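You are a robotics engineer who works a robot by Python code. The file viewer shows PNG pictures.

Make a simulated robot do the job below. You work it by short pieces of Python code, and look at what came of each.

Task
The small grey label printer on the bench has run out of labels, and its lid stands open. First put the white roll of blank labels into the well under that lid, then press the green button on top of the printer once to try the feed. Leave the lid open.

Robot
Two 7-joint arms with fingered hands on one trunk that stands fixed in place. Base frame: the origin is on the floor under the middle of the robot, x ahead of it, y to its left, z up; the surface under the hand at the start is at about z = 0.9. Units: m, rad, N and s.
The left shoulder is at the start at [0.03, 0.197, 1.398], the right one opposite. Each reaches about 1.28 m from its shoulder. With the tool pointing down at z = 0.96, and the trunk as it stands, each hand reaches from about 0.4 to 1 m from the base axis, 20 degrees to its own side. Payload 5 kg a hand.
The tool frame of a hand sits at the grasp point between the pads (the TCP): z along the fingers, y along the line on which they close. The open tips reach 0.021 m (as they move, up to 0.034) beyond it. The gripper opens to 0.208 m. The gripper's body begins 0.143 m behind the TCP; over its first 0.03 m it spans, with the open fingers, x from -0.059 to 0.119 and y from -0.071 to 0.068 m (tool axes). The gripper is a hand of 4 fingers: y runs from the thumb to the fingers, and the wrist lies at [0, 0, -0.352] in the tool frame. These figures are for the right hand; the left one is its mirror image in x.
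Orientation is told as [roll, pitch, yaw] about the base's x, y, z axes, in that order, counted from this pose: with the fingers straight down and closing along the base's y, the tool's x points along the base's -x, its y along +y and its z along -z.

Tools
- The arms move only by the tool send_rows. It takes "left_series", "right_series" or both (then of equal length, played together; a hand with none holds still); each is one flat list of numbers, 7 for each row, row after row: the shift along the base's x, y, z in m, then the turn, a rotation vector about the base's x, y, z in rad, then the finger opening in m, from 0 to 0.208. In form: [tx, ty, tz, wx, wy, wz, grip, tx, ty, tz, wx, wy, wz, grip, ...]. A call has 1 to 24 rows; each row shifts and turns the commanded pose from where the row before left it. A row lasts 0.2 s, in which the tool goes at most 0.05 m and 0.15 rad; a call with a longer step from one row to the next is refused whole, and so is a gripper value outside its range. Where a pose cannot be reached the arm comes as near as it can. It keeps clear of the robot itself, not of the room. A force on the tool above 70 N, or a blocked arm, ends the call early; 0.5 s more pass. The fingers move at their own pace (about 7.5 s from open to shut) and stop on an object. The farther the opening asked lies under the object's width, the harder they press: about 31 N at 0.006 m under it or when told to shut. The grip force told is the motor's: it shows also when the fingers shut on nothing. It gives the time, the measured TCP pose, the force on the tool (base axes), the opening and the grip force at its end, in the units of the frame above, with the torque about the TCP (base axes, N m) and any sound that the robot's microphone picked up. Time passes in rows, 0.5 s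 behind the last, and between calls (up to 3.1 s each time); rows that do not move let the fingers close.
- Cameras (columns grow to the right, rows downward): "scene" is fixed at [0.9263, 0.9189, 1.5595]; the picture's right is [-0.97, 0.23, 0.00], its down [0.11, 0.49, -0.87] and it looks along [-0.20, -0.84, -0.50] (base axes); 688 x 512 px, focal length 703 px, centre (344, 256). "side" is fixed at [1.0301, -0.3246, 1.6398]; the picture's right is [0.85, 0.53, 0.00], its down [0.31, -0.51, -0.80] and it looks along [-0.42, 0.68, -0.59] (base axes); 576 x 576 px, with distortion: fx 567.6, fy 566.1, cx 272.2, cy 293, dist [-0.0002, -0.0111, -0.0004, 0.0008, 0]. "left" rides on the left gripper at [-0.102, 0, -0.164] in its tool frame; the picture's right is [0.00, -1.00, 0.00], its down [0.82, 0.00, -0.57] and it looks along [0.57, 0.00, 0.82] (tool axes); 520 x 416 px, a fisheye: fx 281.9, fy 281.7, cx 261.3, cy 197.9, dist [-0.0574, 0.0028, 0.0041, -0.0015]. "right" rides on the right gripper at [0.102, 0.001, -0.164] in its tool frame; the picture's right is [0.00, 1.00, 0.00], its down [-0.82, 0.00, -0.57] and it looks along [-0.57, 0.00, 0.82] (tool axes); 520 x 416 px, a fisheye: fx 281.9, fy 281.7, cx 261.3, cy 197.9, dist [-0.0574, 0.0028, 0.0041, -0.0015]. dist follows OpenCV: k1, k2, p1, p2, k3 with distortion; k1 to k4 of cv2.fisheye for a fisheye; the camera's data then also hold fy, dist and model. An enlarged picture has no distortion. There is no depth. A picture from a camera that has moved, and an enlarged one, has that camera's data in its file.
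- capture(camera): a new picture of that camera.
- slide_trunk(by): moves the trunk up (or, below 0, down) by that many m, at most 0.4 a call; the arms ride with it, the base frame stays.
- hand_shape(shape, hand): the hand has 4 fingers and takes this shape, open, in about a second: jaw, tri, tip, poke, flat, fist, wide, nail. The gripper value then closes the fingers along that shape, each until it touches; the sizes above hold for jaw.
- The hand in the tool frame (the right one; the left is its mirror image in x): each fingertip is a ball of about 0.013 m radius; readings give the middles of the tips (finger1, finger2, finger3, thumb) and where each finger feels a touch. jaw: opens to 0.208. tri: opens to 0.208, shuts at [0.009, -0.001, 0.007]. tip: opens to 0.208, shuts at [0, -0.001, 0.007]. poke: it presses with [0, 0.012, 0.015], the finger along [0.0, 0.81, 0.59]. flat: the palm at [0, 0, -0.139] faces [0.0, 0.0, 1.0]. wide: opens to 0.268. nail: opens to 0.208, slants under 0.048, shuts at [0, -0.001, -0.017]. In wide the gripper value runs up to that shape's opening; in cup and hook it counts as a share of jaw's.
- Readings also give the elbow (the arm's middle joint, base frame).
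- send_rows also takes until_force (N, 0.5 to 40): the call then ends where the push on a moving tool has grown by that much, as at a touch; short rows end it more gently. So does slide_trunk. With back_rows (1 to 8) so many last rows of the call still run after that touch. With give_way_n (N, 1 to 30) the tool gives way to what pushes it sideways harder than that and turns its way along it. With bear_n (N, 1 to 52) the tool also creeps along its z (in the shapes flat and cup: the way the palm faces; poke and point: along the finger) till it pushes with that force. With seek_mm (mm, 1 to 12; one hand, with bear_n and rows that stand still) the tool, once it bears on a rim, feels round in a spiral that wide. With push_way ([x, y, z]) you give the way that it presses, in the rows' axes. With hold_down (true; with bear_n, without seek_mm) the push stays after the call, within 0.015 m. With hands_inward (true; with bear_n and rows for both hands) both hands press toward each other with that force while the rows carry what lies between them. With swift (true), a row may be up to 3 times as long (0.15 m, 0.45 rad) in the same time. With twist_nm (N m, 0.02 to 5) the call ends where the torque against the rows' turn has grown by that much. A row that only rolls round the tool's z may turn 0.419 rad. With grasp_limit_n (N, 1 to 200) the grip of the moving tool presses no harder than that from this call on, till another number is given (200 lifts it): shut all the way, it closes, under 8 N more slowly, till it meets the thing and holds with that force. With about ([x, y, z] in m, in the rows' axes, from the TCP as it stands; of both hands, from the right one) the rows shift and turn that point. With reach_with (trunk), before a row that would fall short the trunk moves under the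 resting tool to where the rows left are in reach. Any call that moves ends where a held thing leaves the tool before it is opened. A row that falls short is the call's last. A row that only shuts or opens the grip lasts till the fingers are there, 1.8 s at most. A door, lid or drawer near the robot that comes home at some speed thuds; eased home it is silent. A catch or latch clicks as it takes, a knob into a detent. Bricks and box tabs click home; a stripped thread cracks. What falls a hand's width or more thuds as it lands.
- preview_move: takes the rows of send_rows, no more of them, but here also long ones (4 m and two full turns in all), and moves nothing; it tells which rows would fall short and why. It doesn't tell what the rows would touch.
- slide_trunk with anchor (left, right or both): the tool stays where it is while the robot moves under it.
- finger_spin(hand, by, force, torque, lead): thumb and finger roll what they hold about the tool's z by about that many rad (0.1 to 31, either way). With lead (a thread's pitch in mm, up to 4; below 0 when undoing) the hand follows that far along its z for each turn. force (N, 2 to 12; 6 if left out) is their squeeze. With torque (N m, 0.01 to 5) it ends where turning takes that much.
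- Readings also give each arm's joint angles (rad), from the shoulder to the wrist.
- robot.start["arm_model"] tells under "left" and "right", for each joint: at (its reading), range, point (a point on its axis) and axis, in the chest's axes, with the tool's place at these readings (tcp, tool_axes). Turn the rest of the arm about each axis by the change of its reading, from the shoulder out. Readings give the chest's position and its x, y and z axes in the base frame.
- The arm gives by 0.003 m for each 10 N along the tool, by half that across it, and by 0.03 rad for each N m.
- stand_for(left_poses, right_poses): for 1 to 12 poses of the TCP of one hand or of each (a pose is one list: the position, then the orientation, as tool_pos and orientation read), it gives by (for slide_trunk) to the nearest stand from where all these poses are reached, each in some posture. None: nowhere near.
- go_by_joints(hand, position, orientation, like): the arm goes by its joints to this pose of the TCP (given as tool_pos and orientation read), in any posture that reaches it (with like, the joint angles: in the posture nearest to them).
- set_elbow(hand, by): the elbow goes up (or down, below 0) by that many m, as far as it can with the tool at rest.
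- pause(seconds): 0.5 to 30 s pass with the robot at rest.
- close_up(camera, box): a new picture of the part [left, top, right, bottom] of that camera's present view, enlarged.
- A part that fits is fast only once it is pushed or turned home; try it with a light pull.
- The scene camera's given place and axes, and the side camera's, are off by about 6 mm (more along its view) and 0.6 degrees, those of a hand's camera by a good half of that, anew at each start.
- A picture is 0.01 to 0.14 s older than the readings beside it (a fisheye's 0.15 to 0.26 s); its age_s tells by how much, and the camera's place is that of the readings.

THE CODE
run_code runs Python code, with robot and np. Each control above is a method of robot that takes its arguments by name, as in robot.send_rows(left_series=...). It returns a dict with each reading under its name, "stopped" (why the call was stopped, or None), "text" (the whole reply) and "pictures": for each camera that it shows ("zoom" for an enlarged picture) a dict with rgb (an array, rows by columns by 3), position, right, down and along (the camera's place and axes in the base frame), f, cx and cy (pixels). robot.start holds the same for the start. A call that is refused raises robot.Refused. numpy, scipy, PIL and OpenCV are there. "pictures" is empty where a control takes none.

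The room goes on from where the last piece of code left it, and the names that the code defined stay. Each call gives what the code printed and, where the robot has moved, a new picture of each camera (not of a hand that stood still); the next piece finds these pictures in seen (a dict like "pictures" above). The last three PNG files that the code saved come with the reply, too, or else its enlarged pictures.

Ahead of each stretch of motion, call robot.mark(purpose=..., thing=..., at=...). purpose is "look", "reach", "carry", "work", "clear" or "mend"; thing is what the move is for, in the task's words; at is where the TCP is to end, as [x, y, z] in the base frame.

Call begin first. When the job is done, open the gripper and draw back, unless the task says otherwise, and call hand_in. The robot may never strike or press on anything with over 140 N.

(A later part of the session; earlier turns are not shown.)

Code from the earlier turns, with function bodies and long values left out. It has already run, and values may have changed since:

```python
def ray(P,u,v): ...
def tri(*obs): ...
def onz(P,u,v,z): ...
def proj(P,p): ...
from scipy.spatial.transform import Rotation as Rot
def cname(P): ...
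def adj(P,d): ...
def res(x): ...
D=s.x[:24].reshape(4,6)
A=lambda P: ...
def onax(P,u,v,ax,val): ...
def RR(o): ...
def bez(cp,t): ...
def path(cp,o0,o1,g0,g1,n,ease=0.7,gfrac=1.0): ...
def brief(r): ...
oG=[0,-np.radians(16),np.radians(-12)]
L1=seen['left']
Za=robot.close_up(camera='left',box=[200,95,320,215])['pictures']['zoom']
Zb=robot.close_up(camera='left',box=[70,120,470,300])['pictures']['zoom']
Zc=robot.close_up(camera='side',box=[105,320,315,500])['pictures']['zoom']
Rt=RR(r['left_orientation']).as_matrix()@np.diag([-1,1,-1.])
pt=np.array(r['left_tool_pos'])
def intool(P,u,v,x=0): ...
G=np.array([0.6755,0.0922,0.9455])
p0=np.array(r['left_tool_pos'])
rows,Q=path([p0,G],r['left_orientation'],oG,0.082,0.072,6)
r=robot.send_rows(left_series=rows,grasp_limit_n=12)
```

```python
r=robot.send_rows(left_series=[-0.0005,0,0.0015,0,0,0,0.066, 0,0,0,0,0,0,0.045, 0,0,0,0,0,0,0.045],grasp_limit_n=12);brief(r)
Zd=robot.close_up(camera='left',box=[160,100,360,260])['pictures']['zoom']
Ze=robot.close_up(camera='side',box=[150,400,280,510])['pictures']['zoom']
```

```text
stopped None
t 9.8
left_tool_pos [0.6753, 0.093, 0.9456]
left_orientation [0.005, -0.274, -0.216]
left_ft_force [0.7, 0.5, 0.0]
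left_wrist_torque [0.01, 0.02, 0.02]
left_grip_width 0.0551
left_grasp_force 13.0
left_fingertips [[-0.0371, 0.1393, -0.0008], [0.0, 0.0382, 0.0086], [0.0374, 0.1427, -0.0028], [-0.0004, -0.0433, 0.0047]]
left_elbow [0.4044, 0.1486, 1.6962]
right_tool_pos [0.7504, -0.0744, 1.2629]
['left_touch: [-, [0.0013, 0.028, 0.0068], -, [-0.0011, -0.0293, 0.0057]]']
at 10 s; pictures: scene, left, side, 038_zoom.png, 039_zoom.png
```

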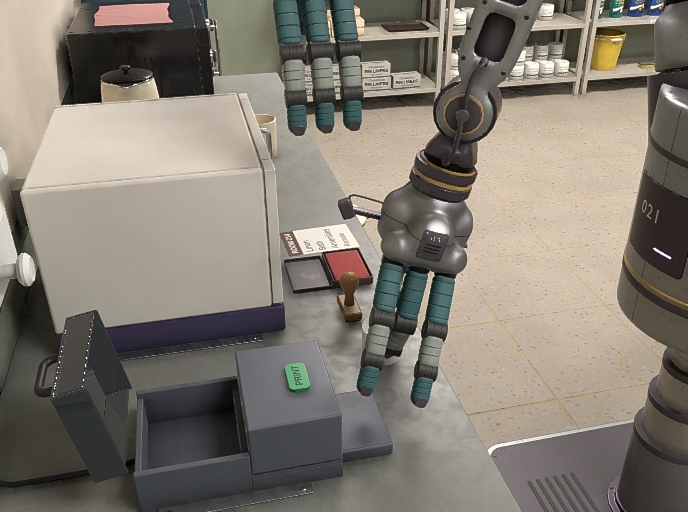

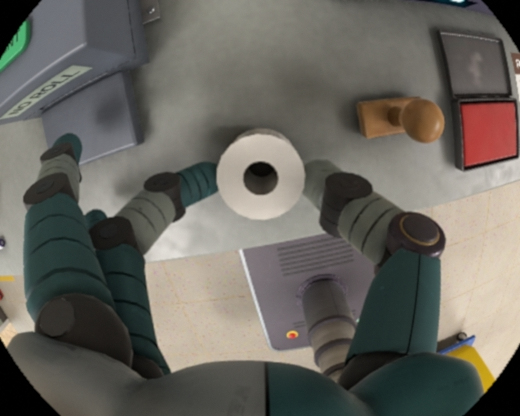

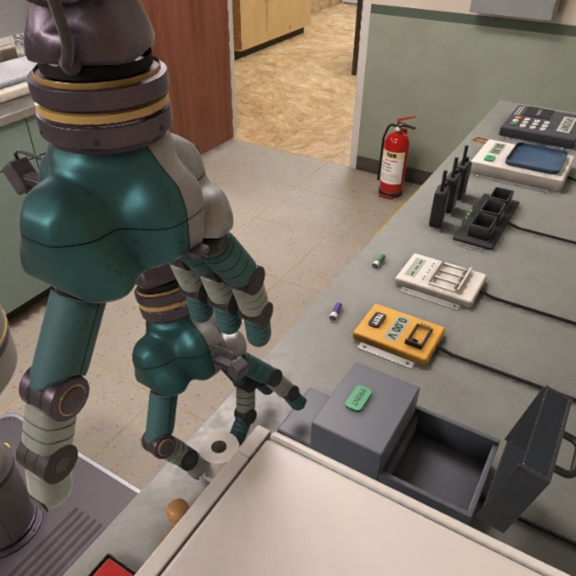

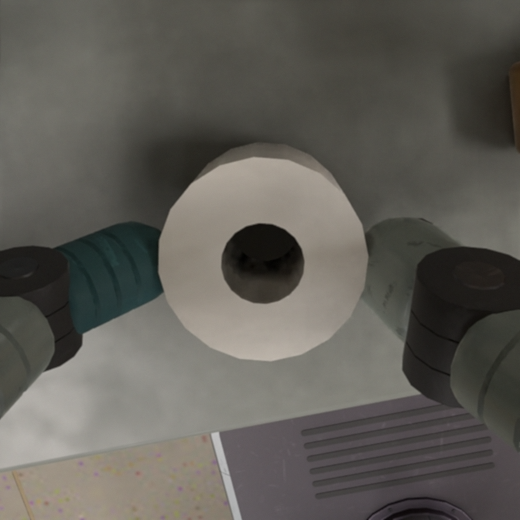

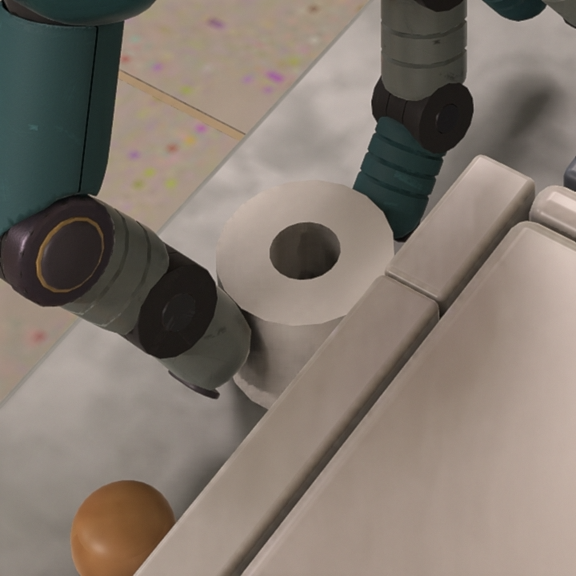

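```python
oW=[0.005,-0.274,np.radians(-25)]
p0=np.array(r['left_tool_pos']);W1=np.array([0.962,0.2425,1.05])
rows,Q=path([p0,[0.672,0.10,1.07],[0.68,0.25,1.115],[0.91,0.2425,1.115],W1],r['left_orientation'],oW,0.045,0.045,20)
print(Q.round(3))
pv=robot.preview_move(left_series=rows+[0.004,0,-0.05,0,0,0,0.045,0.004,0,-0.05,0,0,0,0.045]);print(pv['text'])
```

```text
[[0.675 0.093 0.946]
 [0.675 0.094 0.954]
 [0.675 0.096 0.967]
 [0.675 0.1   0.983]
 [0.676 0.108 1.002]
 [0.68  0.12  1.021]
 [0.686 0.135 1.04 ]
 [0.697 0.152 1.057]
 [0.713 0.171 1.072]
 [0.734 0.188 1.083]
 [0.758 0.203 1.09 ]
 [0.785 0.216 1.095]
 [0.813 0.225 1.096]
 [0.84  0.232 1.095]
 [0.866 0.237 1.092]
 [0.891 0.24  1.087]
 [0.913 0.242 1.08 ]
 [0.931 0.242 1.073]
 [0.946 0.243 1.064]
 [0.956 0.243 1.056]
 [0.962 0.242 1.05 ]]
every row is in reach
left fingertips at the last pose, as now bent (base frame): [[1.059, 0.352, 0.962], [0.987, 0.275, 0.942], [0.996, 0.386, 0.943], [0.952, 0.202, 0.945]]
at 10 s; pictures: scene, side
```

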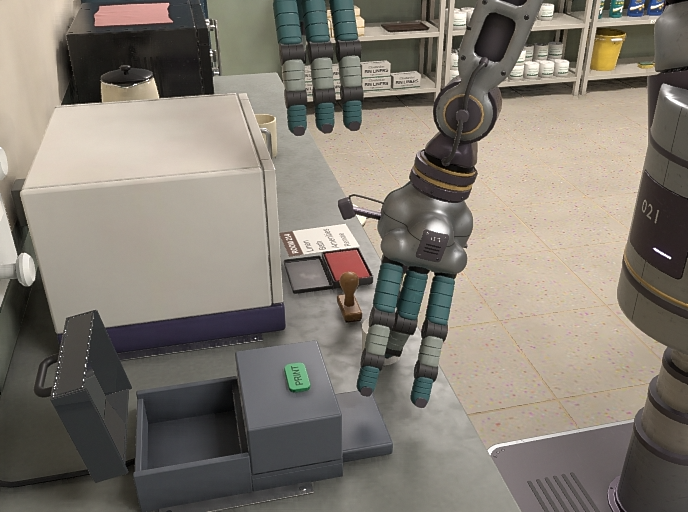

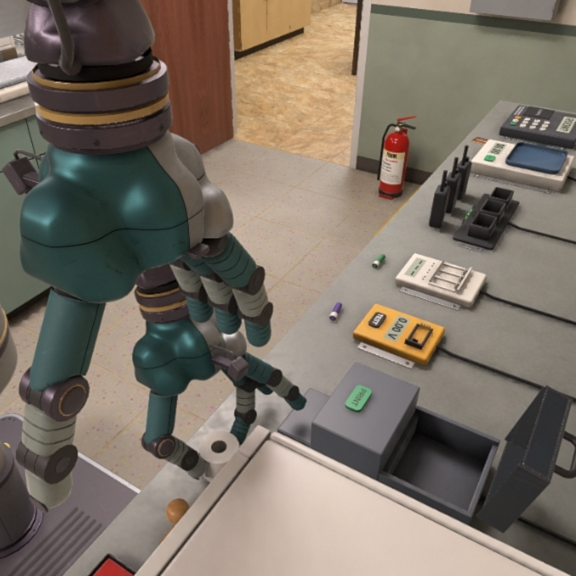

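```python
robot.mark(purpose='carry',thing='white roll of blank labels',at=[0.968,0.241,0.951])
r=robot.send_rows(left_series=rows);brief(r)
```

```text
stopped None
t 15.0
left_tool_pos [0.9613, 0.2415, 1.0499]
left_orientation [0.008, -0.282, -0.432]
left_ft_force [0.0, -0.3, -1.5]
left_wrist_torque [0.08, 0.03, -0.03]
left_grip_width 0.0551
left_grasp_force 12.1
left_fingertips [[-0.0375, 0.1238, 0.0052], [0.0, 0.0382, 0.0086], [0.0364, 0.1249, 0.0061], [-0.0004, -0.0433, 0.0047]]
left_elbow [0.4626, 0.318, 1.5712]
right_tool_pos [0.75, -0.0725, 1.2635]
['left_touch: [-, [0.0008, 0.0282, 0.006], -, [-0.0005, -0.0298, 0.0064]]']
at 15 s; pictures: scene, left, side
```

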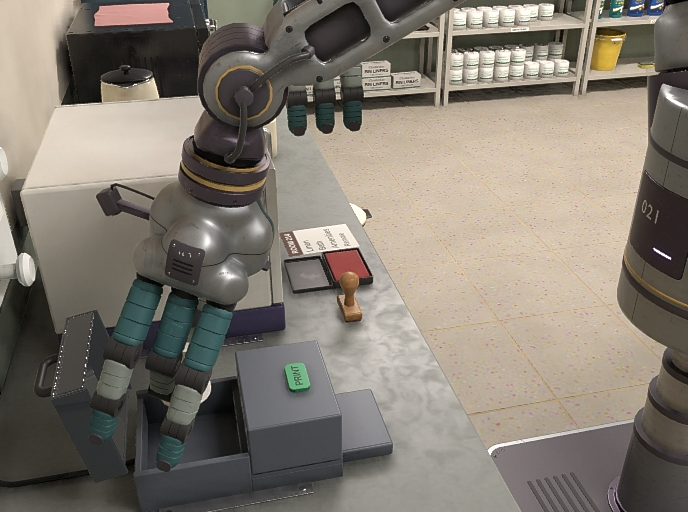

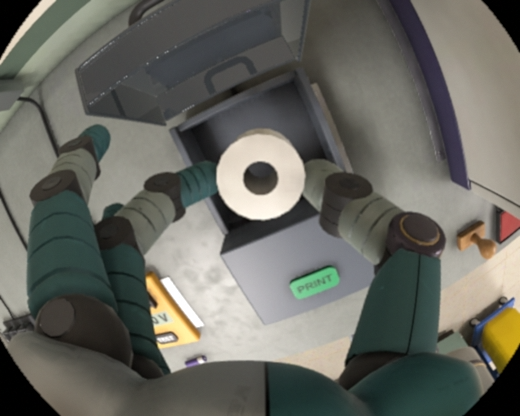

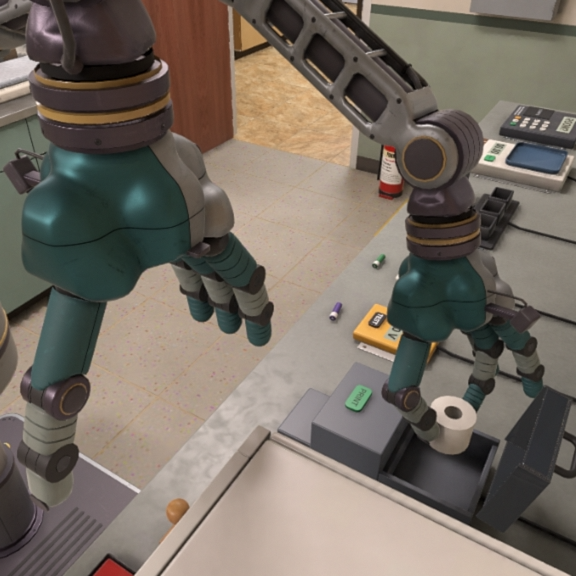

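```python
L2=seen['left']
Zf=robot.close_up(camera='left',box=[130,50,390,330])['pictures']['zoom']
Zg=robot.close_up(camera='left',box=[20,50,230,260])['pictures']['zoom']
Zh=robot.close_up(camera='side',box=[370,320,576,530])['pictures']['zoom']
```

```text
at 15 s; pictures: 045_zoom.png, 046_zoom.png, 047_zoom.png
```

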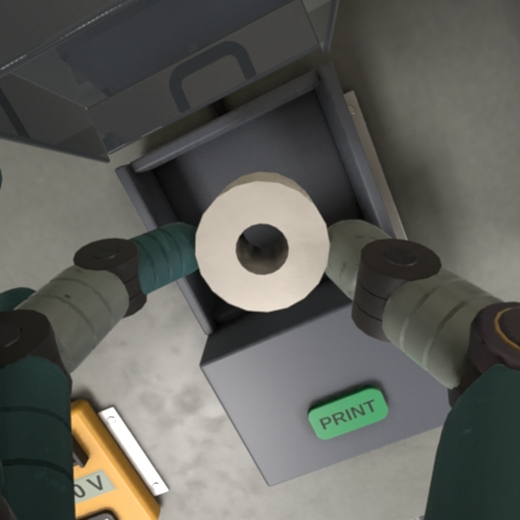

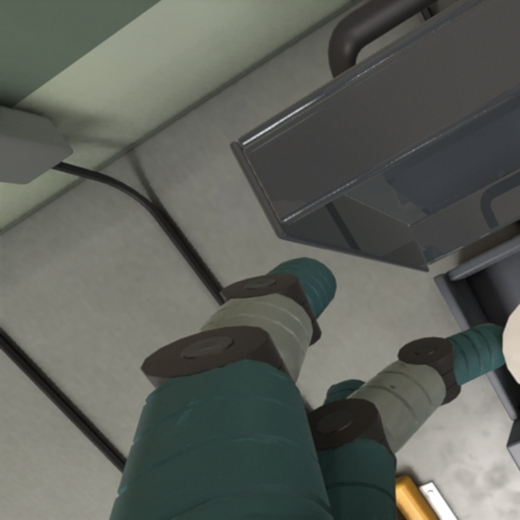

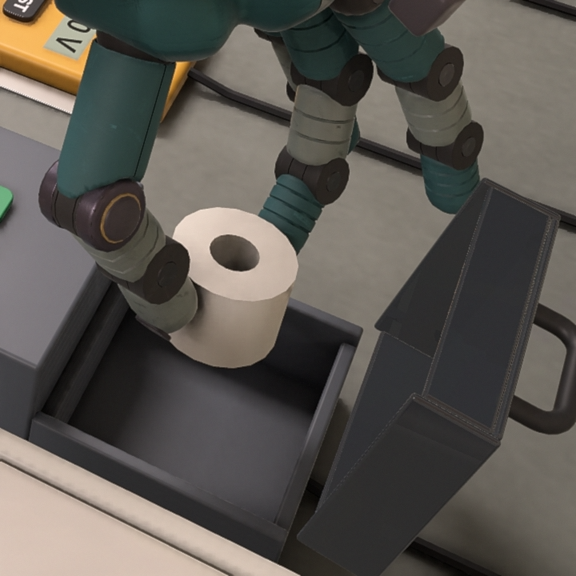

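```python
print('rim ++ outer',onz(Zf,115,169,0.9566),'inner',onz(Zf,128,164,0.9566))
print('rim +- outer',onz(Zf,332,62,0.9566),'inner',onz(Zf,319,68,0.9566))
print('end wall inner',onz(Zf,138,172,0.95),onz(Zf,316,86,0.95))
print('head',onz(Zf,201,367,0.997),onz(Zf,269,486,0.997),'button',onz(Zf,348,414,1.003))
print('lid',onz(Zg,277,237,1.084),onz(Zg,231,143,1.079),onz(Zg,428,271,0.962))
Rt=RR(r['left_orientation']).as_matrix()@np.diag([-1,1,-1.]);pt=np.array(r['left_tool_pos'])
Zh_=adj(Zh,D[1])
J={}
for n,ob in {'thIP':[(Zf,398,259),(Zh_,172,271)],'thMP':[(L2,420,231),(Zh_,121,218)],'fDIP':[(Zf,103,254),(Zh_,331,184)],'fPIP':[(Zg,340,420),(Zh_,357,78)],'sDIP':[(Zg,258,284),(Zh_,470,146)],'sPIP':[(Zg,205,348),(Zh_,451,73)],'roll':[(Zf,262,249),(Zh_,234,253)]}.items():
    p,e=tri(*ob);J[n]=Rt.T@(p-pt);print(n,p,e,J[n].round(4))
for t in r['left_fingertips']:
    w=pt+Rt@np.array(t);print(w.round(4),proj(Zh_,w).round(1))
```

```text
rim ++ outer [1.0307 0.3143 0.9566] inner [1.0299 0.3051 0.9566]
rim +- outer [1.0305 0.1648 0.9566] inner [1.0307 0.1731 0.9566]
end wall inner [1.0233 0.3038 0.95  ] [1.0226 0.1775 0.95  ]
head [0.898  0.3139 0.997 ] [0.7916 0.3138 0.997 ] button [0.8302 0.24   1.003 ]
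lid [1.0599 0.3185 1.084 ] [1.0956 0.3163 1.079 ] [1.0359 0.3138 0.962 ]
thIP [0.9462 0.1898 1.0773] [0.0002, 0.0002] [-0.0152 -0.0531 -0.0245]
thMP [0.9233 0.1672 1.1208] [0.0002, 0.0002] [-0.0165 -0.0828 -0.0697]
fDIP [0.9936 0.301  1.0619] [0.0007, 0.0007] [-0.0076  0.0676 -0.0098]
fPIP [0.9898 0.3094 1.1254] [0.0009, 0.0009] [-0.0186  0.0742 -0.0726]
sDIP [1.0465 0.3314 1.0911] [0.0003, 0.0003] [-0.0496  0.1175 -0.0276]
sPIP [1.0269 0.3189 1.1395] [0.0004, 0.0004] [-0.051   0.0984 -0.0777]
roll [0.9651 0.2394 1.0523] [0.0009, 0.0009] [-0.0048 -0.0003 -0.0011]
[1.0469 0.3384 1.0563] [455.3 186.8]
[0.9794 0.2753 1.0419] [281.5 233.2]
[0.9832 0.369  1.0349] [335.2 134.8]
[0.9448 0.2015 1.0452] [166.9 298.7]
at 15 s; pictures: none, as the robot has not moved
```

```python
def sdbox(P,c,h,R=np.eye(3)):
    q=np.abs((P-c)@R)-h
    return np.linalg.norm(np.maximum(q,0),axis=1)+np.minimum(q.max(1),0)
def B(lo,hi):lo=np.array(lo);hi=np.array(hi);return((lo+hi)/2,(hi-lo)/2,np.eye(3))
yc=0.2403
Rl=Rot.from_euler('y',10.5,degrees=True).as_matrix()
boxes={'head':B([.791,yc-.0742,.9],[.8985,yc+.0742,.997]),'w+':B([.9,yc+.0662,.9],[1.03,yc+.0742,.9566]),'w-':B([.9,yc-.0742,.9],[1.03,yc-.0662,.9566]),
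'e-':B([.9,yc-.07,.9],[.908,yc+.07,.95]),'e+':B([1.022,yc-.07,.9],[1.03,yc+.07,.95]),
'lid':(np.array([1.0355,yc,.96])+Rl@np.array([.018,0,.064]),np.array([.018,.075,.064]),Rl)}
def caps(a,b,r0,r1):return [(np.array(a)+(np.array(b)-np.array(a))*t,r0+(r1-r0)*t) for t in np.linspace(0,1,12)]
def cyl(c,rad,h):return [(np.array(c)+[x,rad*np.cos(a),rad*np.sin(a)],0) for x in(-h,0,h) for a in np.linspace(0,2*np.pi,20,endpoint=False)]
def model(do):
    d=do/2
    m={}
    m['finger']=caps([0,.0382+d,.0086],[0,.064+d*.7,-.022],.0125,.013)+cyl([0,.064+d*.7,-.022],.014,.014)+caps([0,.064,-.022],[0,.074,-.073],.014,.015)
    m['thumb']=caps([0,-.0433-d,.0047],[0,-.053-d*.7,-.0255],.0145,.015)+cyl([0,-.053-d*.7,-.0255],.016,.016)+caps([0,-.053,-.0255],[0,-.083,-.07],.016,.017)+cyl([0,-.083,-.07],.019,.018)
    for s in(-1,1):
        m['spare%d'%s]=caps([s*.037,.124,.005],[s*.037,.1175,-.0276],.013,.013)+cyl([s*.037,.1175,-.0276],.014,.014)+caps([s*.037,.1175,-.0276],[s*.037,.098,-.078],.014,.015)+cyl([s*.037,.098,-.078],.016,.015)
    return {k:(np.array([p for p,_ in v]),np.array([q for _,q in v])) for k,v in m.items()}
def clear(p,o,do):
    R=RR(o).as_matrix()@np.diag([-1,1,-1.]);out={}
    for k,(P,rad) in M[do].items():
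        W=P@R.T+p
        for b,bb in boxes.items(): out[k,b]=(sdbox(W,*bb)-rad).min()
    return out
M={d:model(d) for d in(0,0.009,0.02)}
for lean in (13,14.5,16):
  for yaw in (-18,-21,-24,-27,-30):
    best=max(((min(clear(np.array([x,y,.9515]),[0.005,-np.radians(lean),np.radians(yaw)],0.009).values()),x,y) for x in np.arange(.952,.976,.002) for y in np.arange(.235,.244,.001)))
    c=clear(np.array([best[1],best[2],.9515]),[0.005,-np.radians(lean),np.radians(yaw)],0.009)
    print(lean,yaw,np.round(best,4),[(k,round(v*1000,1)) for k,v in sorted(c.items(),key=lambda a:a[1])[:5]])
```

```text
13 -18 [1.00e-04 9.76e-01 2.37e-01] [(('thumb', 'w-'), np.float64(0.1)), (('finger', 'w+'), np.float64(0.6)), (('spare-1', 'lid'), np.float64(6.3)), (('finger', 'e+'), np.float64(18.1)), (('spare-1', 'w+'), np.float64(20.6))]
13 -21 [6.00e-04 9.76e-01 2.37e-01] [(('finger', 'w+'), np.float64(0.6)), (('thumb', 'w-'), np.float64(1.1)), (('spare-1', 'lid'), np.float64(1.2)), (('finger', 'e+'), np.float64(15.7)), (('thumb', 'head'), np.float64(17.5))]
13 -24 [-1.00e-04  9.70e-01  2.39e-01] [(('finger', 'w+'), np.float64(-0.1)), (('spare-1', 'lid'), np.float64(0.5)), (('thumb', 'w-'), np.float64(4.1)), (('thumb', 'head'), np.float64(6.9)), (('finger', 'e+'), np.float64(18.3))]
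13 -27 [-9.00e-04  9.66e-01  2.42e-01] [(('spare-1', 'lid'), np.float64(-0.9)), (('finger', 'w+'), np.float64(-0.3)), (('thumb', 'head'), np.float64(1.3)), (('thumb', 'w-'), np.float64(8.3)), (('thumb', 'e-'), np.float64(15.4))]
13 -30 [-0.0035  0.964   0.244 ] [(('spare-1', 'lid'), np.float64(-3.5)), (('finger', 'w+'), np.float64(-0.8)), (('thumb', 'head'), np.float64(-0.3)), (('thumb', 'w-'), np.float64(11.7)), (('thumb', 'e-'), np.float64(12.2))]
14.5 -18 [1.00e-04 9.76e-01 2.37e-01] [(('thumb', 'w-'), np.float64(0.1)), (('finger', 'w+'), np.float64(0.1)), (('spare-1', 'lid'), np.float64(6.9)), (('finger', 'e+'), np.float64(18.1)), (('spare-1', 'w+'), np.float64(20.7))]
14.5 -21 [1.00e-04 9.76e-01 2.38e-01] [(('finger', 'w+'), np.float64(0.1)), (('thumb', 'w-'), np.float64(2.1)), (('spare-1', 'lid'), np.float64(3.2)), (('finger', 'e+'), np.float64(15.7)), (('thumb', 'head'), np.float64(15.8))]
14.5 -24 [-1.00e-04  9.72e-01  2.38e-01] [(('spare-1', 'lid'), np.float64(-0.1)), (('finger', 'w+'), np.float64(0.1)), (('thumb', 'w-'), np.float64(3.2)), (('thumb', 'head'), np.float64(7.4)), (('finger', 'e+'), np.float64(17.3))]
14.5 -27 [-5.00e-04  9.68e-01  2.42e-01] [(('finger', 'w+'), np.float64(-0.5)), (('spare-1', 'lid'), np.float64(-0.4)), (('thumb', 'head'), np.float64(2.0)), (('thumb', 'w-'), np.float64(8.4)), (('thumb', 'e-'), np.float64(16.6))]
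14.5 -30 [-0.003  0.966  0.244] [(('spare-1', 'lid'), np.float64(-3.0)), (('finger', 'w+'), np.float64(-1.0)), (('thumb', 'head'), np.float64(-0.2)), (('thumb', 'w-'), np.float64(11.8)), (('thumb', 'e-'), np.float64(13.1))]
16 -18 [-3.00e-04  9.76e-01  2.38e-01] [(('finger', 'w+'), np.float64(-0.3)), (('thumb', 'w-'), np.float64(1.2)), (('spare-1', 'lid'), np.float64(8.2)), (('finger', 'e+'), np.float64(18.1)), (('thumb', 'head'), np.float64(19.4))]
16 -21 [-3.00e-04  9.76e-01  2.38e-01] [(('finger', 'w+'), np.float64(-0.3)), (('thumb', 'w-'), np.float64(2.2)), (('spare-1', 'lid'), np.float64(4.4)), (('thumb', 'head'), np.float64(14.5)), (('finger', 'e+'), np.float64(15.7))]
16 -24 [-3.00e-04  9.76e-01  2.39e-01] [(('finger', 'w+'), np.float64(-0.3)), (('spare-1', 'lid'), np.float64(0.4)), (('thumb', 'w-'), np.float64(4.3)), (('thumb', 'head'), np.float64(9.6)), (('finger', 'e+'), np.float64(13.3))]
16 -27 [-9.00e-04  9.72e-01  2.42e-01] [(('finger', 'w+'), np.float64(-0.9)), (('spare-1', 'lid'), np.float64(-0.2)), (('thumb', 'head'), np.float64(2.5)), (('thumb', 'w-'), np.float64(8.5)), (('finger', 'e+'), np.float64(14.9))]
16 -30 [-0.0024  0.968   0.244 ] [(('spare-1', 'lid'), np.float64(-2.4)), (('finger', 'w+'), np.float64(-1.1)), (('thumb', 'head'), np.float64(-1.0)), (('thumb', 'w-'), np.float64(11.9)), (('thumb', 'e-'), np.float64(14.1))]
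at 15 s; pictures: none, as the robot has not moved
```

```python
for roll in (2,3,4):
  for yaw in (-18,-20,-22):
    z=0.9506+0.03*np.sin(np.radians(roll))
    o=[0.005+np.radians(roll),-0.274,np.radians(yaw)]
    best=max(((min(clear(np.array([x,y,z]),o,0.009).values()),x,y) for x in (0.972,) for y in np.arange(.235,.244,.0005)))
    c=clear(np.array([best[1],best[2],z]),o,0.009)
    print(roll,yaw,np.round(best,4),[(k,round(float(v)*1000,1)) for k,v in sorted(c.items(),key=lambda a:a[1])[:4]])
oP=[0.005+np.radians(3),-0.274,np.radians(-20)]
p0=np.array(r['left_tool_pos']);W2=np.array([0.972,0.239,0.972])
rows,Q=path([p0,[0.969,0.240,1.02],W2],r['left_orientation'],oP,0.045,0.045,8)
print(robot.preview_move(left_series=rows+[0,0,-0.024,0,0,0,0.045])['text'])
for i,q in enumerate(Q):
    f=np.linalg.norm(q-p0)/np.linalg.norm(W2-p0);o=np.array(r['left_orientation'])*(1-f)+f*np.array(oP)
    c=clear(q,o,0);print(q.round(3),[(k,round(float(v)*1000,1)) for k,v in sorted(c.items(),key=lambda a:a[1])[:2]])
```

```text
2 -18 [0.001 0.972 0.239] [(('finger', 'w+'), 1.0), (('thumb', 'w-'), 1.3), (('spare-1', 'lid'), 8.5), (('thumb', 'head'), 16.8)]
2 -20 [0.0015 0.972  0.2385] [(('thumb', 'w-'), 1.5), (('finger', 'w+'), 1.5), (('spare-1', 'lid'), 5.5), (('thumb', 'head'), 13.6)]
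2 -22 [0.0016 0.972  0.238 ] [(('finger', 'w+'), 1.6), (('thumb', 'w-'), 1.8), (('spare-1', 'lid'), 2.4), (('thumb', 'head'), 10.3)]
3 -18 [0.0015 0.972  0.2395] [(('thumb', 'w-'), 1.5), (('finger', 'w+'), 1.6), (('spare-1', 'lid'), 8.7), (('thumb', 'head'), 17.2)]
3 -20 [0.002  0.972  0.2395] [(('finger', 'w+'), 2.0), (('thumb', 'w-'), 2.2), (('spare-1', 'lid'), 6.1), (('thumb', 'head'), 13.7)]
3 -22 [0.0025 0.972  0.2395] [(('finger', 'w+'), 2.5), (('thumb', 'w-'), 2.9), (('spare-1', 'lid'), 3.5), (('thumb', 'head'), 10.1)]
4 -18 [0.0019 0.972  0.2405] [(('finger', 'w+'), 1.9), (('thumb', 'w-'), 2.2), (('spare-1', 'lid'), 9.4), (('thumb', 'head'), 17.3)]
4 -20 [0.0024 0.972  0.2405] [(('finger', 'w+'), 2.4), (('thumb', 'w-'), 2.8), (('spare-1', 'lid'), 6.7), (('thumb', 'head'), 13.8)]
4 -22 [0.0031 0.972  0.24  ] [(('thumb', 'w-'), 3.1), (('finger', 'w+'), 3.2), (('spare-1', 'lid'), 3.7), (('thumb', 'head'), 10.5)]
every row is in reach
left fingertips at the last pose, as now bent (base frame): [[1.048, 0.343, 0.959], [0.987, 0.274, 0.942], [0.981, 0.369, 0.939], [0.959, 0.198, 0.941]]
[0.961 0.242 1.05 ] [(('spare-1', 'lid'), 11.4), (('thumb', 'head'), 52.0)]
[0.963 0.241 1.045] [(('spare-1', 'lid'), 11.4), (('thumb', 'head'), 49.4)]
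[0.964 0.241 1.036] [(('spare-1', 'lid'), 9.8), (('thumb', 'head'), 45.6)]
[0.967 0.24  1.024] [(('spare-1', 'lid'), 8.2), (('thumb', 'head'), 42.3)]
[0.968 0.24  1.011] [(('spare-1', 'lid'), 6.9), (('thumb', 'head'), 35.3)]
[0.97  0.24  0.998] [(('spare-1', 'lid'), 6.1), (('thumb', 'w-'), 28.7)]
[0.971 0.239 0.986] [(('spare-1', 'lid'), 5.7), (('thumb', 'w-'), 19.3)]
[0.972 0.239 0.977] [(('spare-1', 'lid'), 5.9), (('thumb', 'w-'), 13.3)]
[0.972 0.239 0.972] [(('spare-1', 'lid'), 5.9), (('thumb', 'w-'), 10.8)]
at 15 s; pictures: scene, side
```

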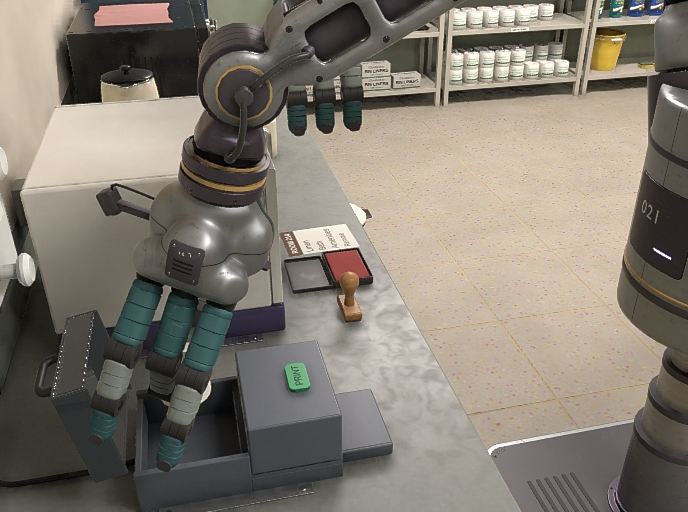

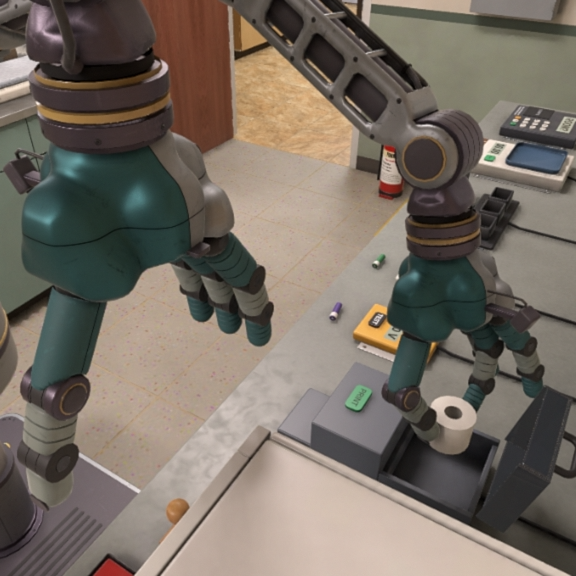

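```python
oP=[0.005+np.radians(3),-0.274,np.radians(-19.5)]
W2=np.array([0.970,0.2395,0.972])
rows,Q=path([p0,[0.965,0.241,1.01],W2],r['left_orientation'],oP,0.045,0.045,8)
r=robot.send_rows(left_series=rows);brief(r)
Zi=robot.close_up(camera='left',box=[110,20,410,300])['pictures']['zoom']
Zj=robot.close_up(camera='side',box=[360,350,560,540])['pictures']['zoom']
Zk=robot.close_up(camera='scene',box=[50,330,290,512])['pictures']['zoom']
```

```text
stopped None
t 17.8
left_tool_pos [0.9705, 0.2396, 0.9721]
left_orientation [0.054, -0.272, -0.346]
left_ft_force [0.9, 0.3, -0.2]
left_wrist_torque [-0.04, -0.07, 0.02]
left_grip_width 0.0551
left_grasp_force 11.9
left_fingertips [[-0.0375, 0.1238, 0.0052], [0.0, 0.0382, 0.0086], [0.0364, 0.1249, 0.0061], [-0.0004, -0.0433, 0.0047]]
left_elbow [0.4835, 0.2881, 1.5382]
right_tool_pos [0.7501, -0.0727, 1.2635]
['left_touch: [-, [0.0012, 0.0278, 0.0066], -, [-0.0011, -0.0301, 0.0061]]']
at 18 s; pictures: scene, left, side, 051_zoom.png, 052_zoom.png, 053_zoom.png
```

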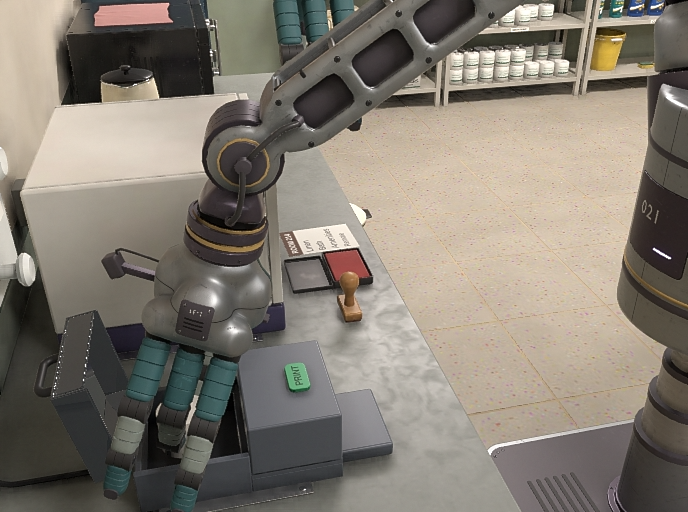

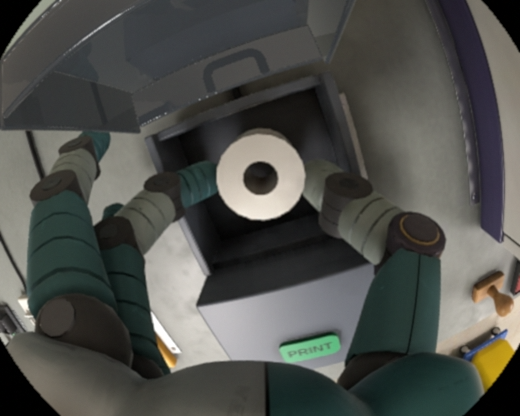

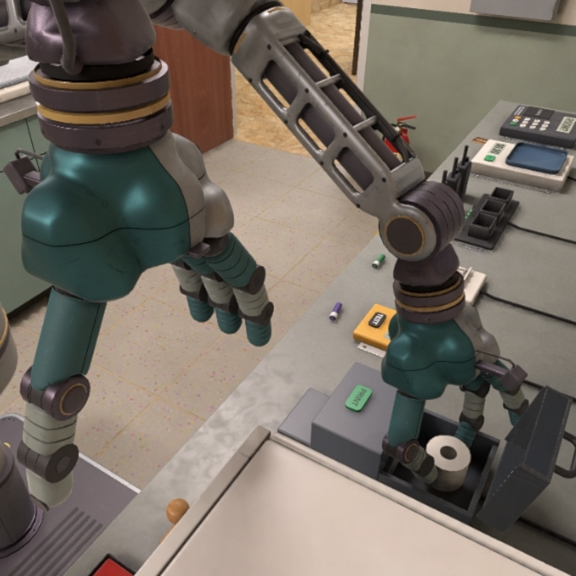

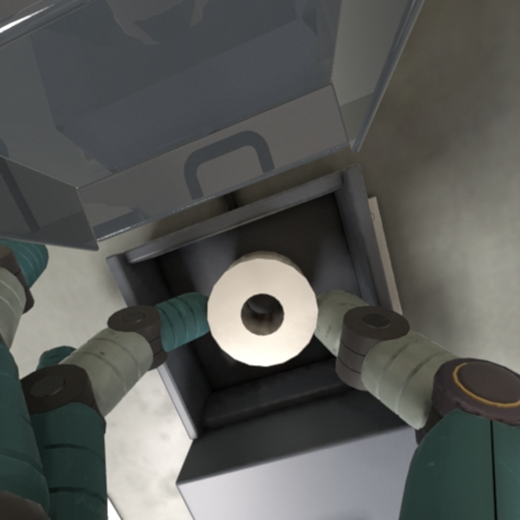

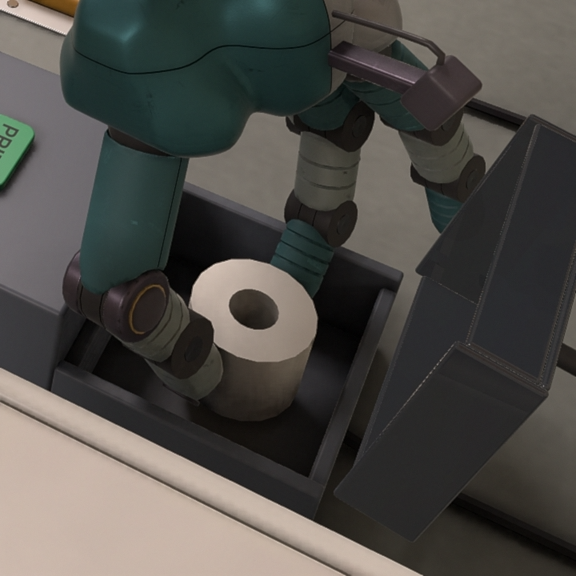

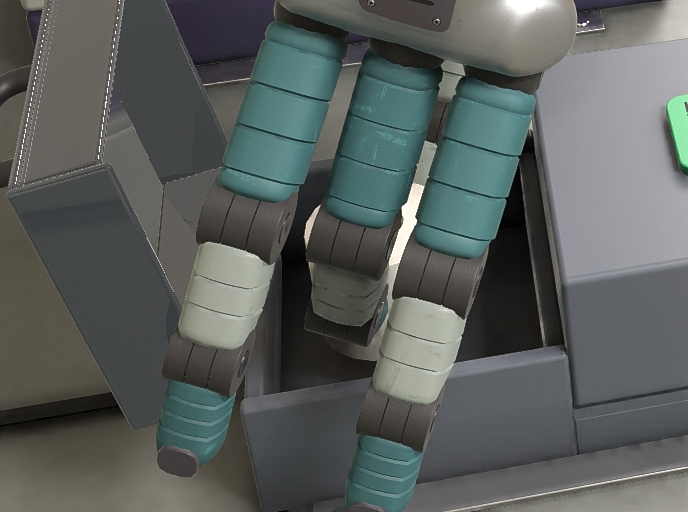

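```python
print('rim',onz(Zi,106,259,0.9566),onz(Zi,361,164,0.9566))
r=robot.send_rows(left_series=[0,0,-0.005,0,0,0,0.045]*3+[0,0,-0.002,0,0,0,0.045]*4,until_force=3);brief(r)
Zi=robot.close_up(camera='left',box=[110,20,410,300])['pictures']['zoom']
Zj=robot.close_up(camera='side',box=[370,390,520,530])['pictures']['zoom']
```

```text
rim [1.029  0.316  0.9566] [1.0296 0.1663 0.9566]
stopped stopped in row 7 (left hand): the force on the tool changed by as much as was asked; the commanded pose now lies on the row's line, as far along as the tool got
t 19.7
left_tool_pos [0.9687, 0.2382, 0.9525]
left_orientation [0.051, -0.273, -0.346]
left_ft_force [-0.7, -0.6, 0.3]
left_wrist_torque [-0.08, 0.03, 0.01]
left_grip_width 0.0552
left_grasp_force 12.1
left_fingertips [[-0.0375, 0.1238, 0.0052], [0.0, 0.0382, 0.0086], [0.0364, 0.1249, 0.0061], [0.0001, -0.0414, 0.0051]]
left_elbow [0.4857, 0.286, 1.5232]
right_tool_pos [0.7501, -0.0728, 1.2634]
['left_touch: [-, [0.0007, 0.0284, 0.0079], -, [-0.0007, -0.0298, 0.0046]]']
at 20 s; pictures: scene, left, side, 056_zoom.png, 057_zoom.png
```

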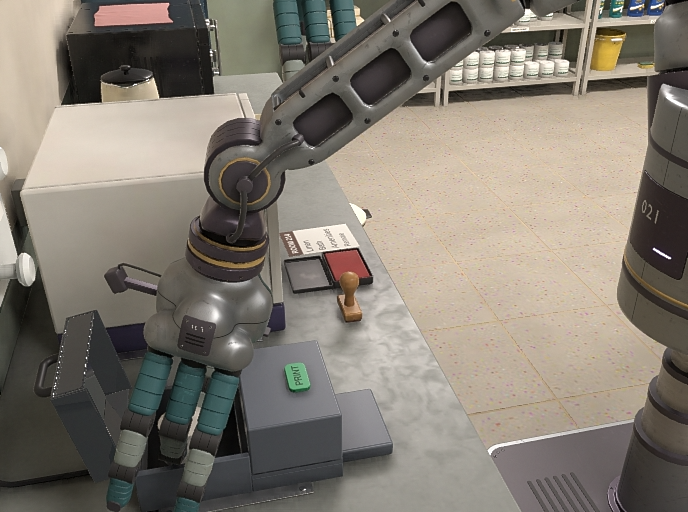

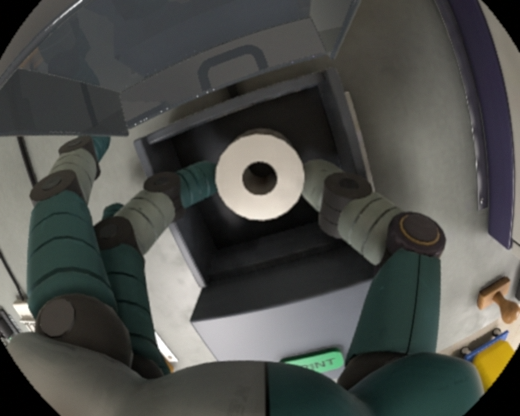

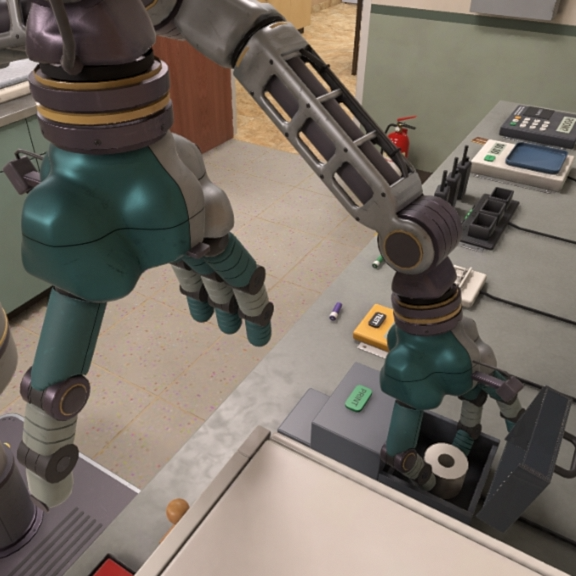

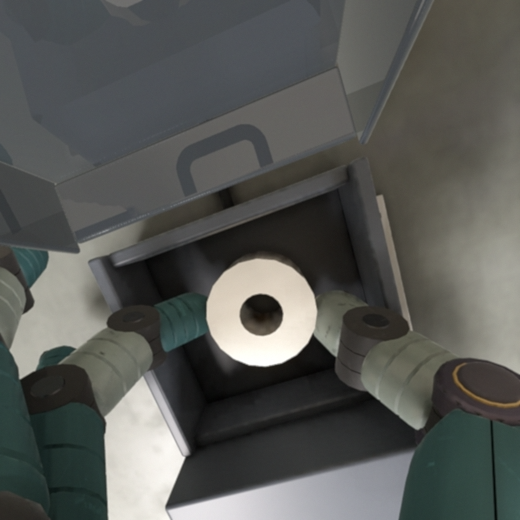

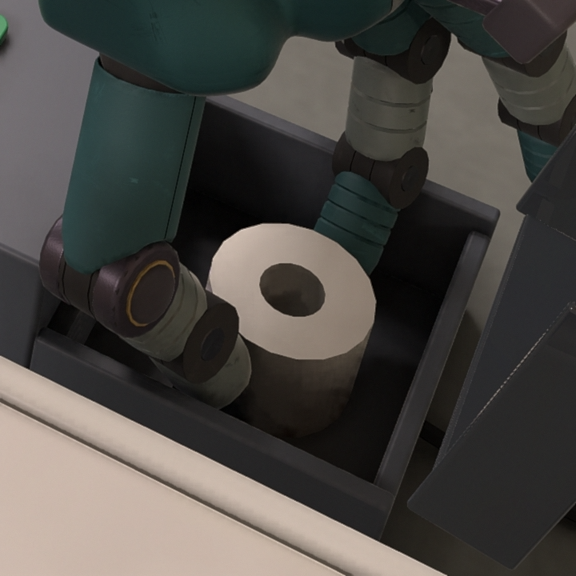

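```python
robot.mark(purpose='clear',thing='white roll of blank labels',at=[0.86,0.24,1.08])
r=robot.send_rows(left_series=[0,0,0,0,0,0,0.065, 0,0.0015,0.002,0,0,0,0.066]);brief(r)
Zj=robot.close_up(camera='side',box=[370,390,520,530])['pictures']['zoom']
```

```text
stopped None
t 21.4
left_tool_pos [0.9696, 0.2402, 0.9556]
left_orientation [0.057, -0.274, -0.348]
left_ft_force [-0.8, -1.1, 1.6]
left_wrist_torque [0.1, 0.01, -0.01]
left_grip_width 0.0645
left_grasp_force 0.1
left_fingertips [[-0.0363, 0.126, 0.0056], [0.0001, 0.0437, 0.0081], [0.0367, 0.1268, 0.0052], [0.0006, -0.0471, 0.0049]]
left_elbow [0.4834, 0.2874, 1.5236]
right_tool_pos [0.7499, -0.0729, 1.2636]
['left_touch: [-, [0.0049, 0.069, -0.0024], -, -]']
at 21 s; pictures: scene, left, side, 060_zoom.png
```

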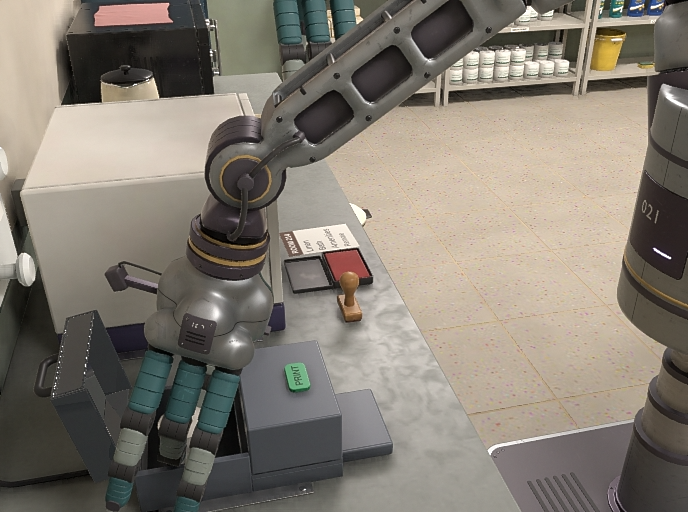

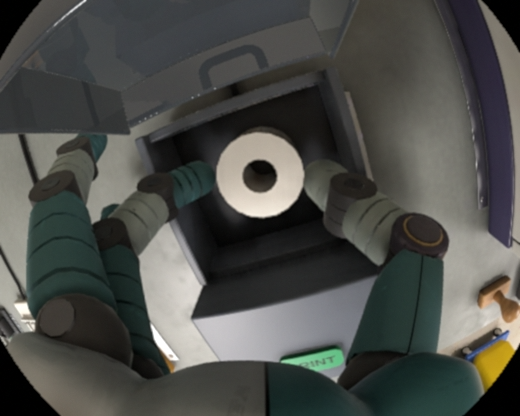

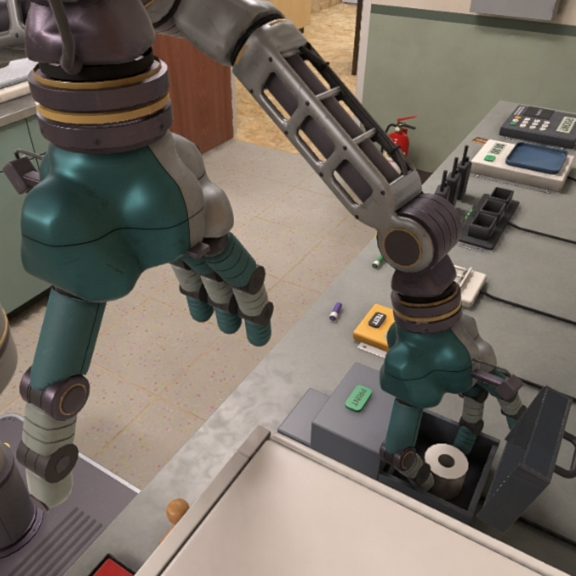

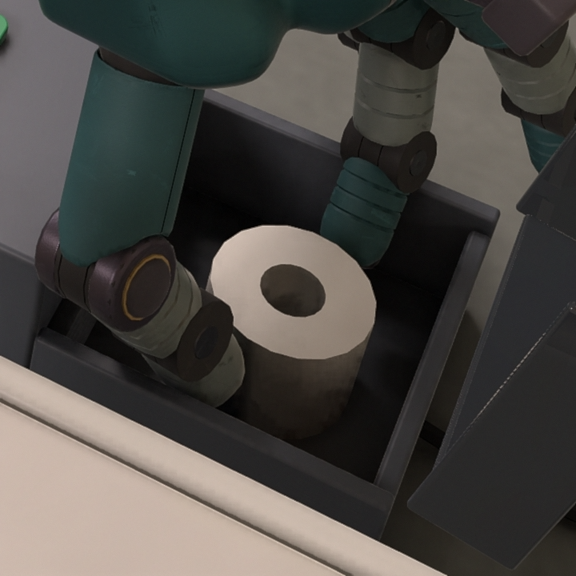

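```python
p0=np.array(r['left_tool_pos']);o0=r['left_orientation']
up=[0,-0.0005,0.006,0,0,0,0.066, -0.001,0,0.011,0,0,0,0.066, -0.002,0,0.016,0,0,0,0.072, -0.003,0.001,0.02,0,0,0,0.072]
p1=p0+np.array(up).reshape(-1,7)[:,:3].sum(0)
oB=[0,-0.05,-0.33];B1=np.array([0.826,0.230,1.07])
rows,Q=path([p1,p1+[-0.008,0,0.06],[0.89,0.235,1.09],B1],o0,oB,0.072,0.072,10,ease=0.3)
print(Q.round(3))
for i,q in enumerate(Q):
    f=i/10;o=np.array(o0)*(1-f)+f*np.array(oB)
    c=clear(q,o,0.02);print([(k,round(float(v)*1000,1)) for k,v in sorted(c.items(),key=lambda a:a[1])[:2]])
pv=robot.preview_move(left_series=up+rows);print(pv['text'])
if 'every row is in reach' in pv['text'] and all(min(clear(q,np.array(o0)*(1-i/10)+i/10*np.array(oB),0.02).values())>0.004 for i,q in enumerate(Q)):
    robot.mark(purpose='clear',thing='white roll of blank labels',at=B1.tolist())
    r=robot.send_rows(left_series=up+rows);brief(r)
    if not r['stopped']:
        robot.mark(purpose='reach',thing='green button',at=[0.826,0.230,1.026])
        r=robot.hand_shape(shape='poke',hand='left');brief(r)
```

```text
[[0.964 0.241 1.009]
 [0.961 0.241 1.022]
 [0.954 0.24  1.037]
 [0.944 0.239 1.051]
 [0.929 0.238 1.063]
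 [0.911 0.237 1.071]
 [0.892 0.235 1.076]
 [0.873 0.234 1.077]
 [0.855 0.232 1.076]
 [0.839 0.231 1.074]
 [0.826 0.23  1.07 ]]
[(('spare-1', 'lid'), 15.6), (('thumb', 'head'), 29.1)]
[(('spare-1', 'lid'), 18.7), (('thumb', 'head'), 34.8)]
[(('spare-1', 'lid'), 23.3), (('thumb', 'head'), 36.8)]
[(('spare-1', 'lid'), 31.4), (('thumb', 'head'), 40.7)]
[(('spare-1', 'lid'), 44.3), (('thumb', 'head'), 46.4)]
[(('thumb', 'head'), 53.5), (('finger', 'head'), 60.8)]
[(('thumb', 'head'), 58.5), (('finger', 'head'), 59.6)]
[(('finger', 'head'), 60.1), (('thumb', 'head'), 60.2)]
[(('finger', 'head'), 58.7), (('thumb', 'head'), 59.4)]
[(('finger', 'head'), 55.7), (('thumb', 'head'), 57.0)]
[(('finger', 'head'), 51.9), (('thumb', 'head'), 53.8)]
every row is in reach
left fingertips at the last pose, as now bent (base frame): [[0.902, 0.338, 1.067], [0.841, 0.272, 1.062], [0.832, 0.363, 1.063], [0.811, 0.186, 1.065]]
stopped None
t 24.7
left_tool_pos [0.8248, 0.23, 1.07]
left_orientation [0.004, -0.054, -0.327]
left_ft_force [0.0, 0.3, 0.0]
left_wrist_torque [-0.03, 0.0, -0.02]
left_grip_width 0.0721
left_grasp_force 0.0
left_fingertips [[-0.036, 0.1646, -0.0206], [0.0003, 0.0484, 0.0077], [0.037, 0.1637, -0.0193], [-0.0006, -0.0514, 0.0049]]
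left_elbow [0.4263, 0.2913, 1.6541]
right_tool_pos [0.7499, -0.0728, 1.2636]
[]
stopped None
t 26.3
left_tool_pos [0.8257, 0.2307, 1.0706]
left_orientation [-0.001, -0.05, -0.326]
left_ft_force [1.1, 0.1, 0.9]
left_wrist_torque [0.0, 0.04, -0.02]
left_grip_width 0.0
left_grasp_force 0.1
left_fingertips [[-0.0368, 0.0147, -0.0479], [-0.0001, 0.021, -0.0476], [0.0368, 0.0168, -0.0507], [0.0013, 0.0051, 0.0015]]
left_elbow [0.4244, 0.2931, 1.6541]
right_tool_pos [0.75, -0.0728, 1.2635]
[]
at 26 s; pictures: scene, left, side
```

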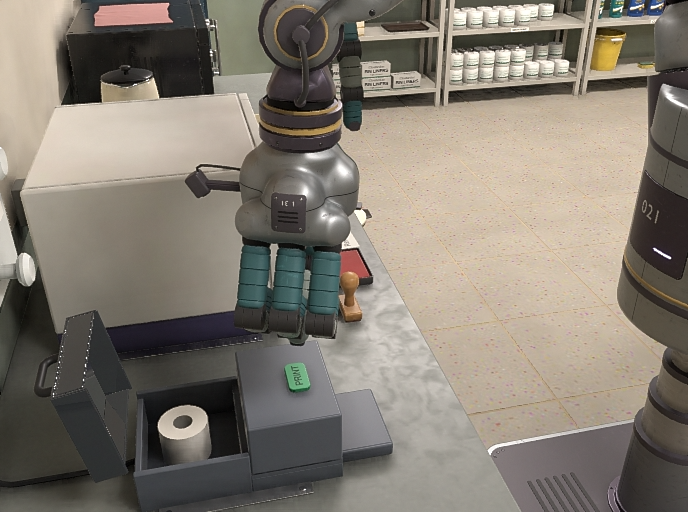

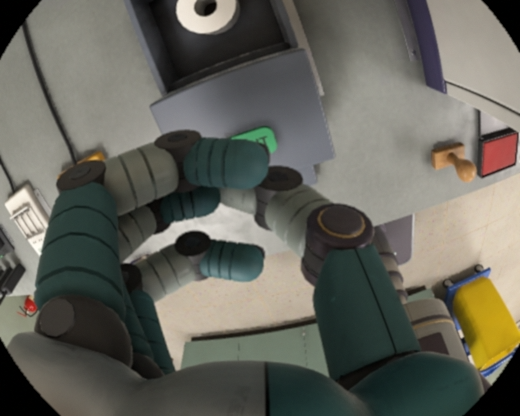

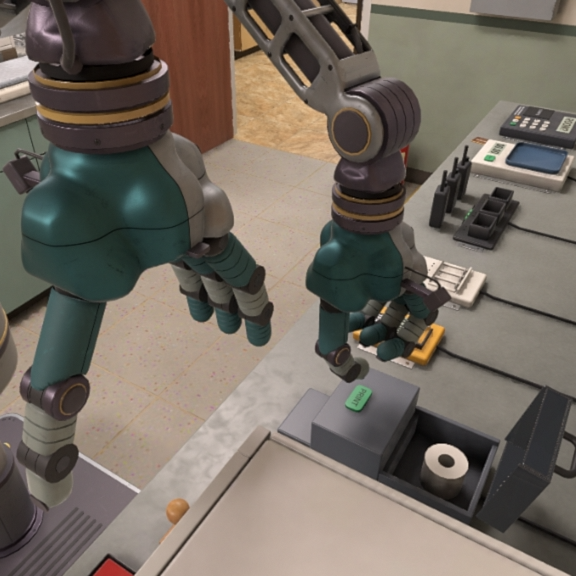

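```python
Zl=robot.close_up(camera='right',box=[380,85,470,165])['pictures']['zoom']
Zm=robot.close_up(camera='side',box=[300,320,420,440])['pictures']['zoom']
Zn=robot.close_up(camera='scene',box=[230,300,370,410])['pictures']['zoom']
Rt=RR(r['left_orientation']).as_matrix()@np.diag([-1,1,-1.]);pt=np.array(r['left_tool_pos'])
w=pt+Rt@np.array(r['left_fingertips'][3]);print(w,proj(adj(Zm,D[1]),w),proj(adj(Zn,D[0]),w))
w2=w.copy();w2[2]=1.003;print(proj(adj(Zm,D[1]),w2),proj(adj(Zn,D[0]),w2))
```

```text
[0.8261741  0.23592169 1.06903181] [281.63662482 227.05139596] [333.21950657 134.07959522]
[263.13983436 380.38092967] [340.76910345 337.60941417]
at 26 s; pictures: 066_zoom.png, 067_zoom.png, 068_zoom.png
```

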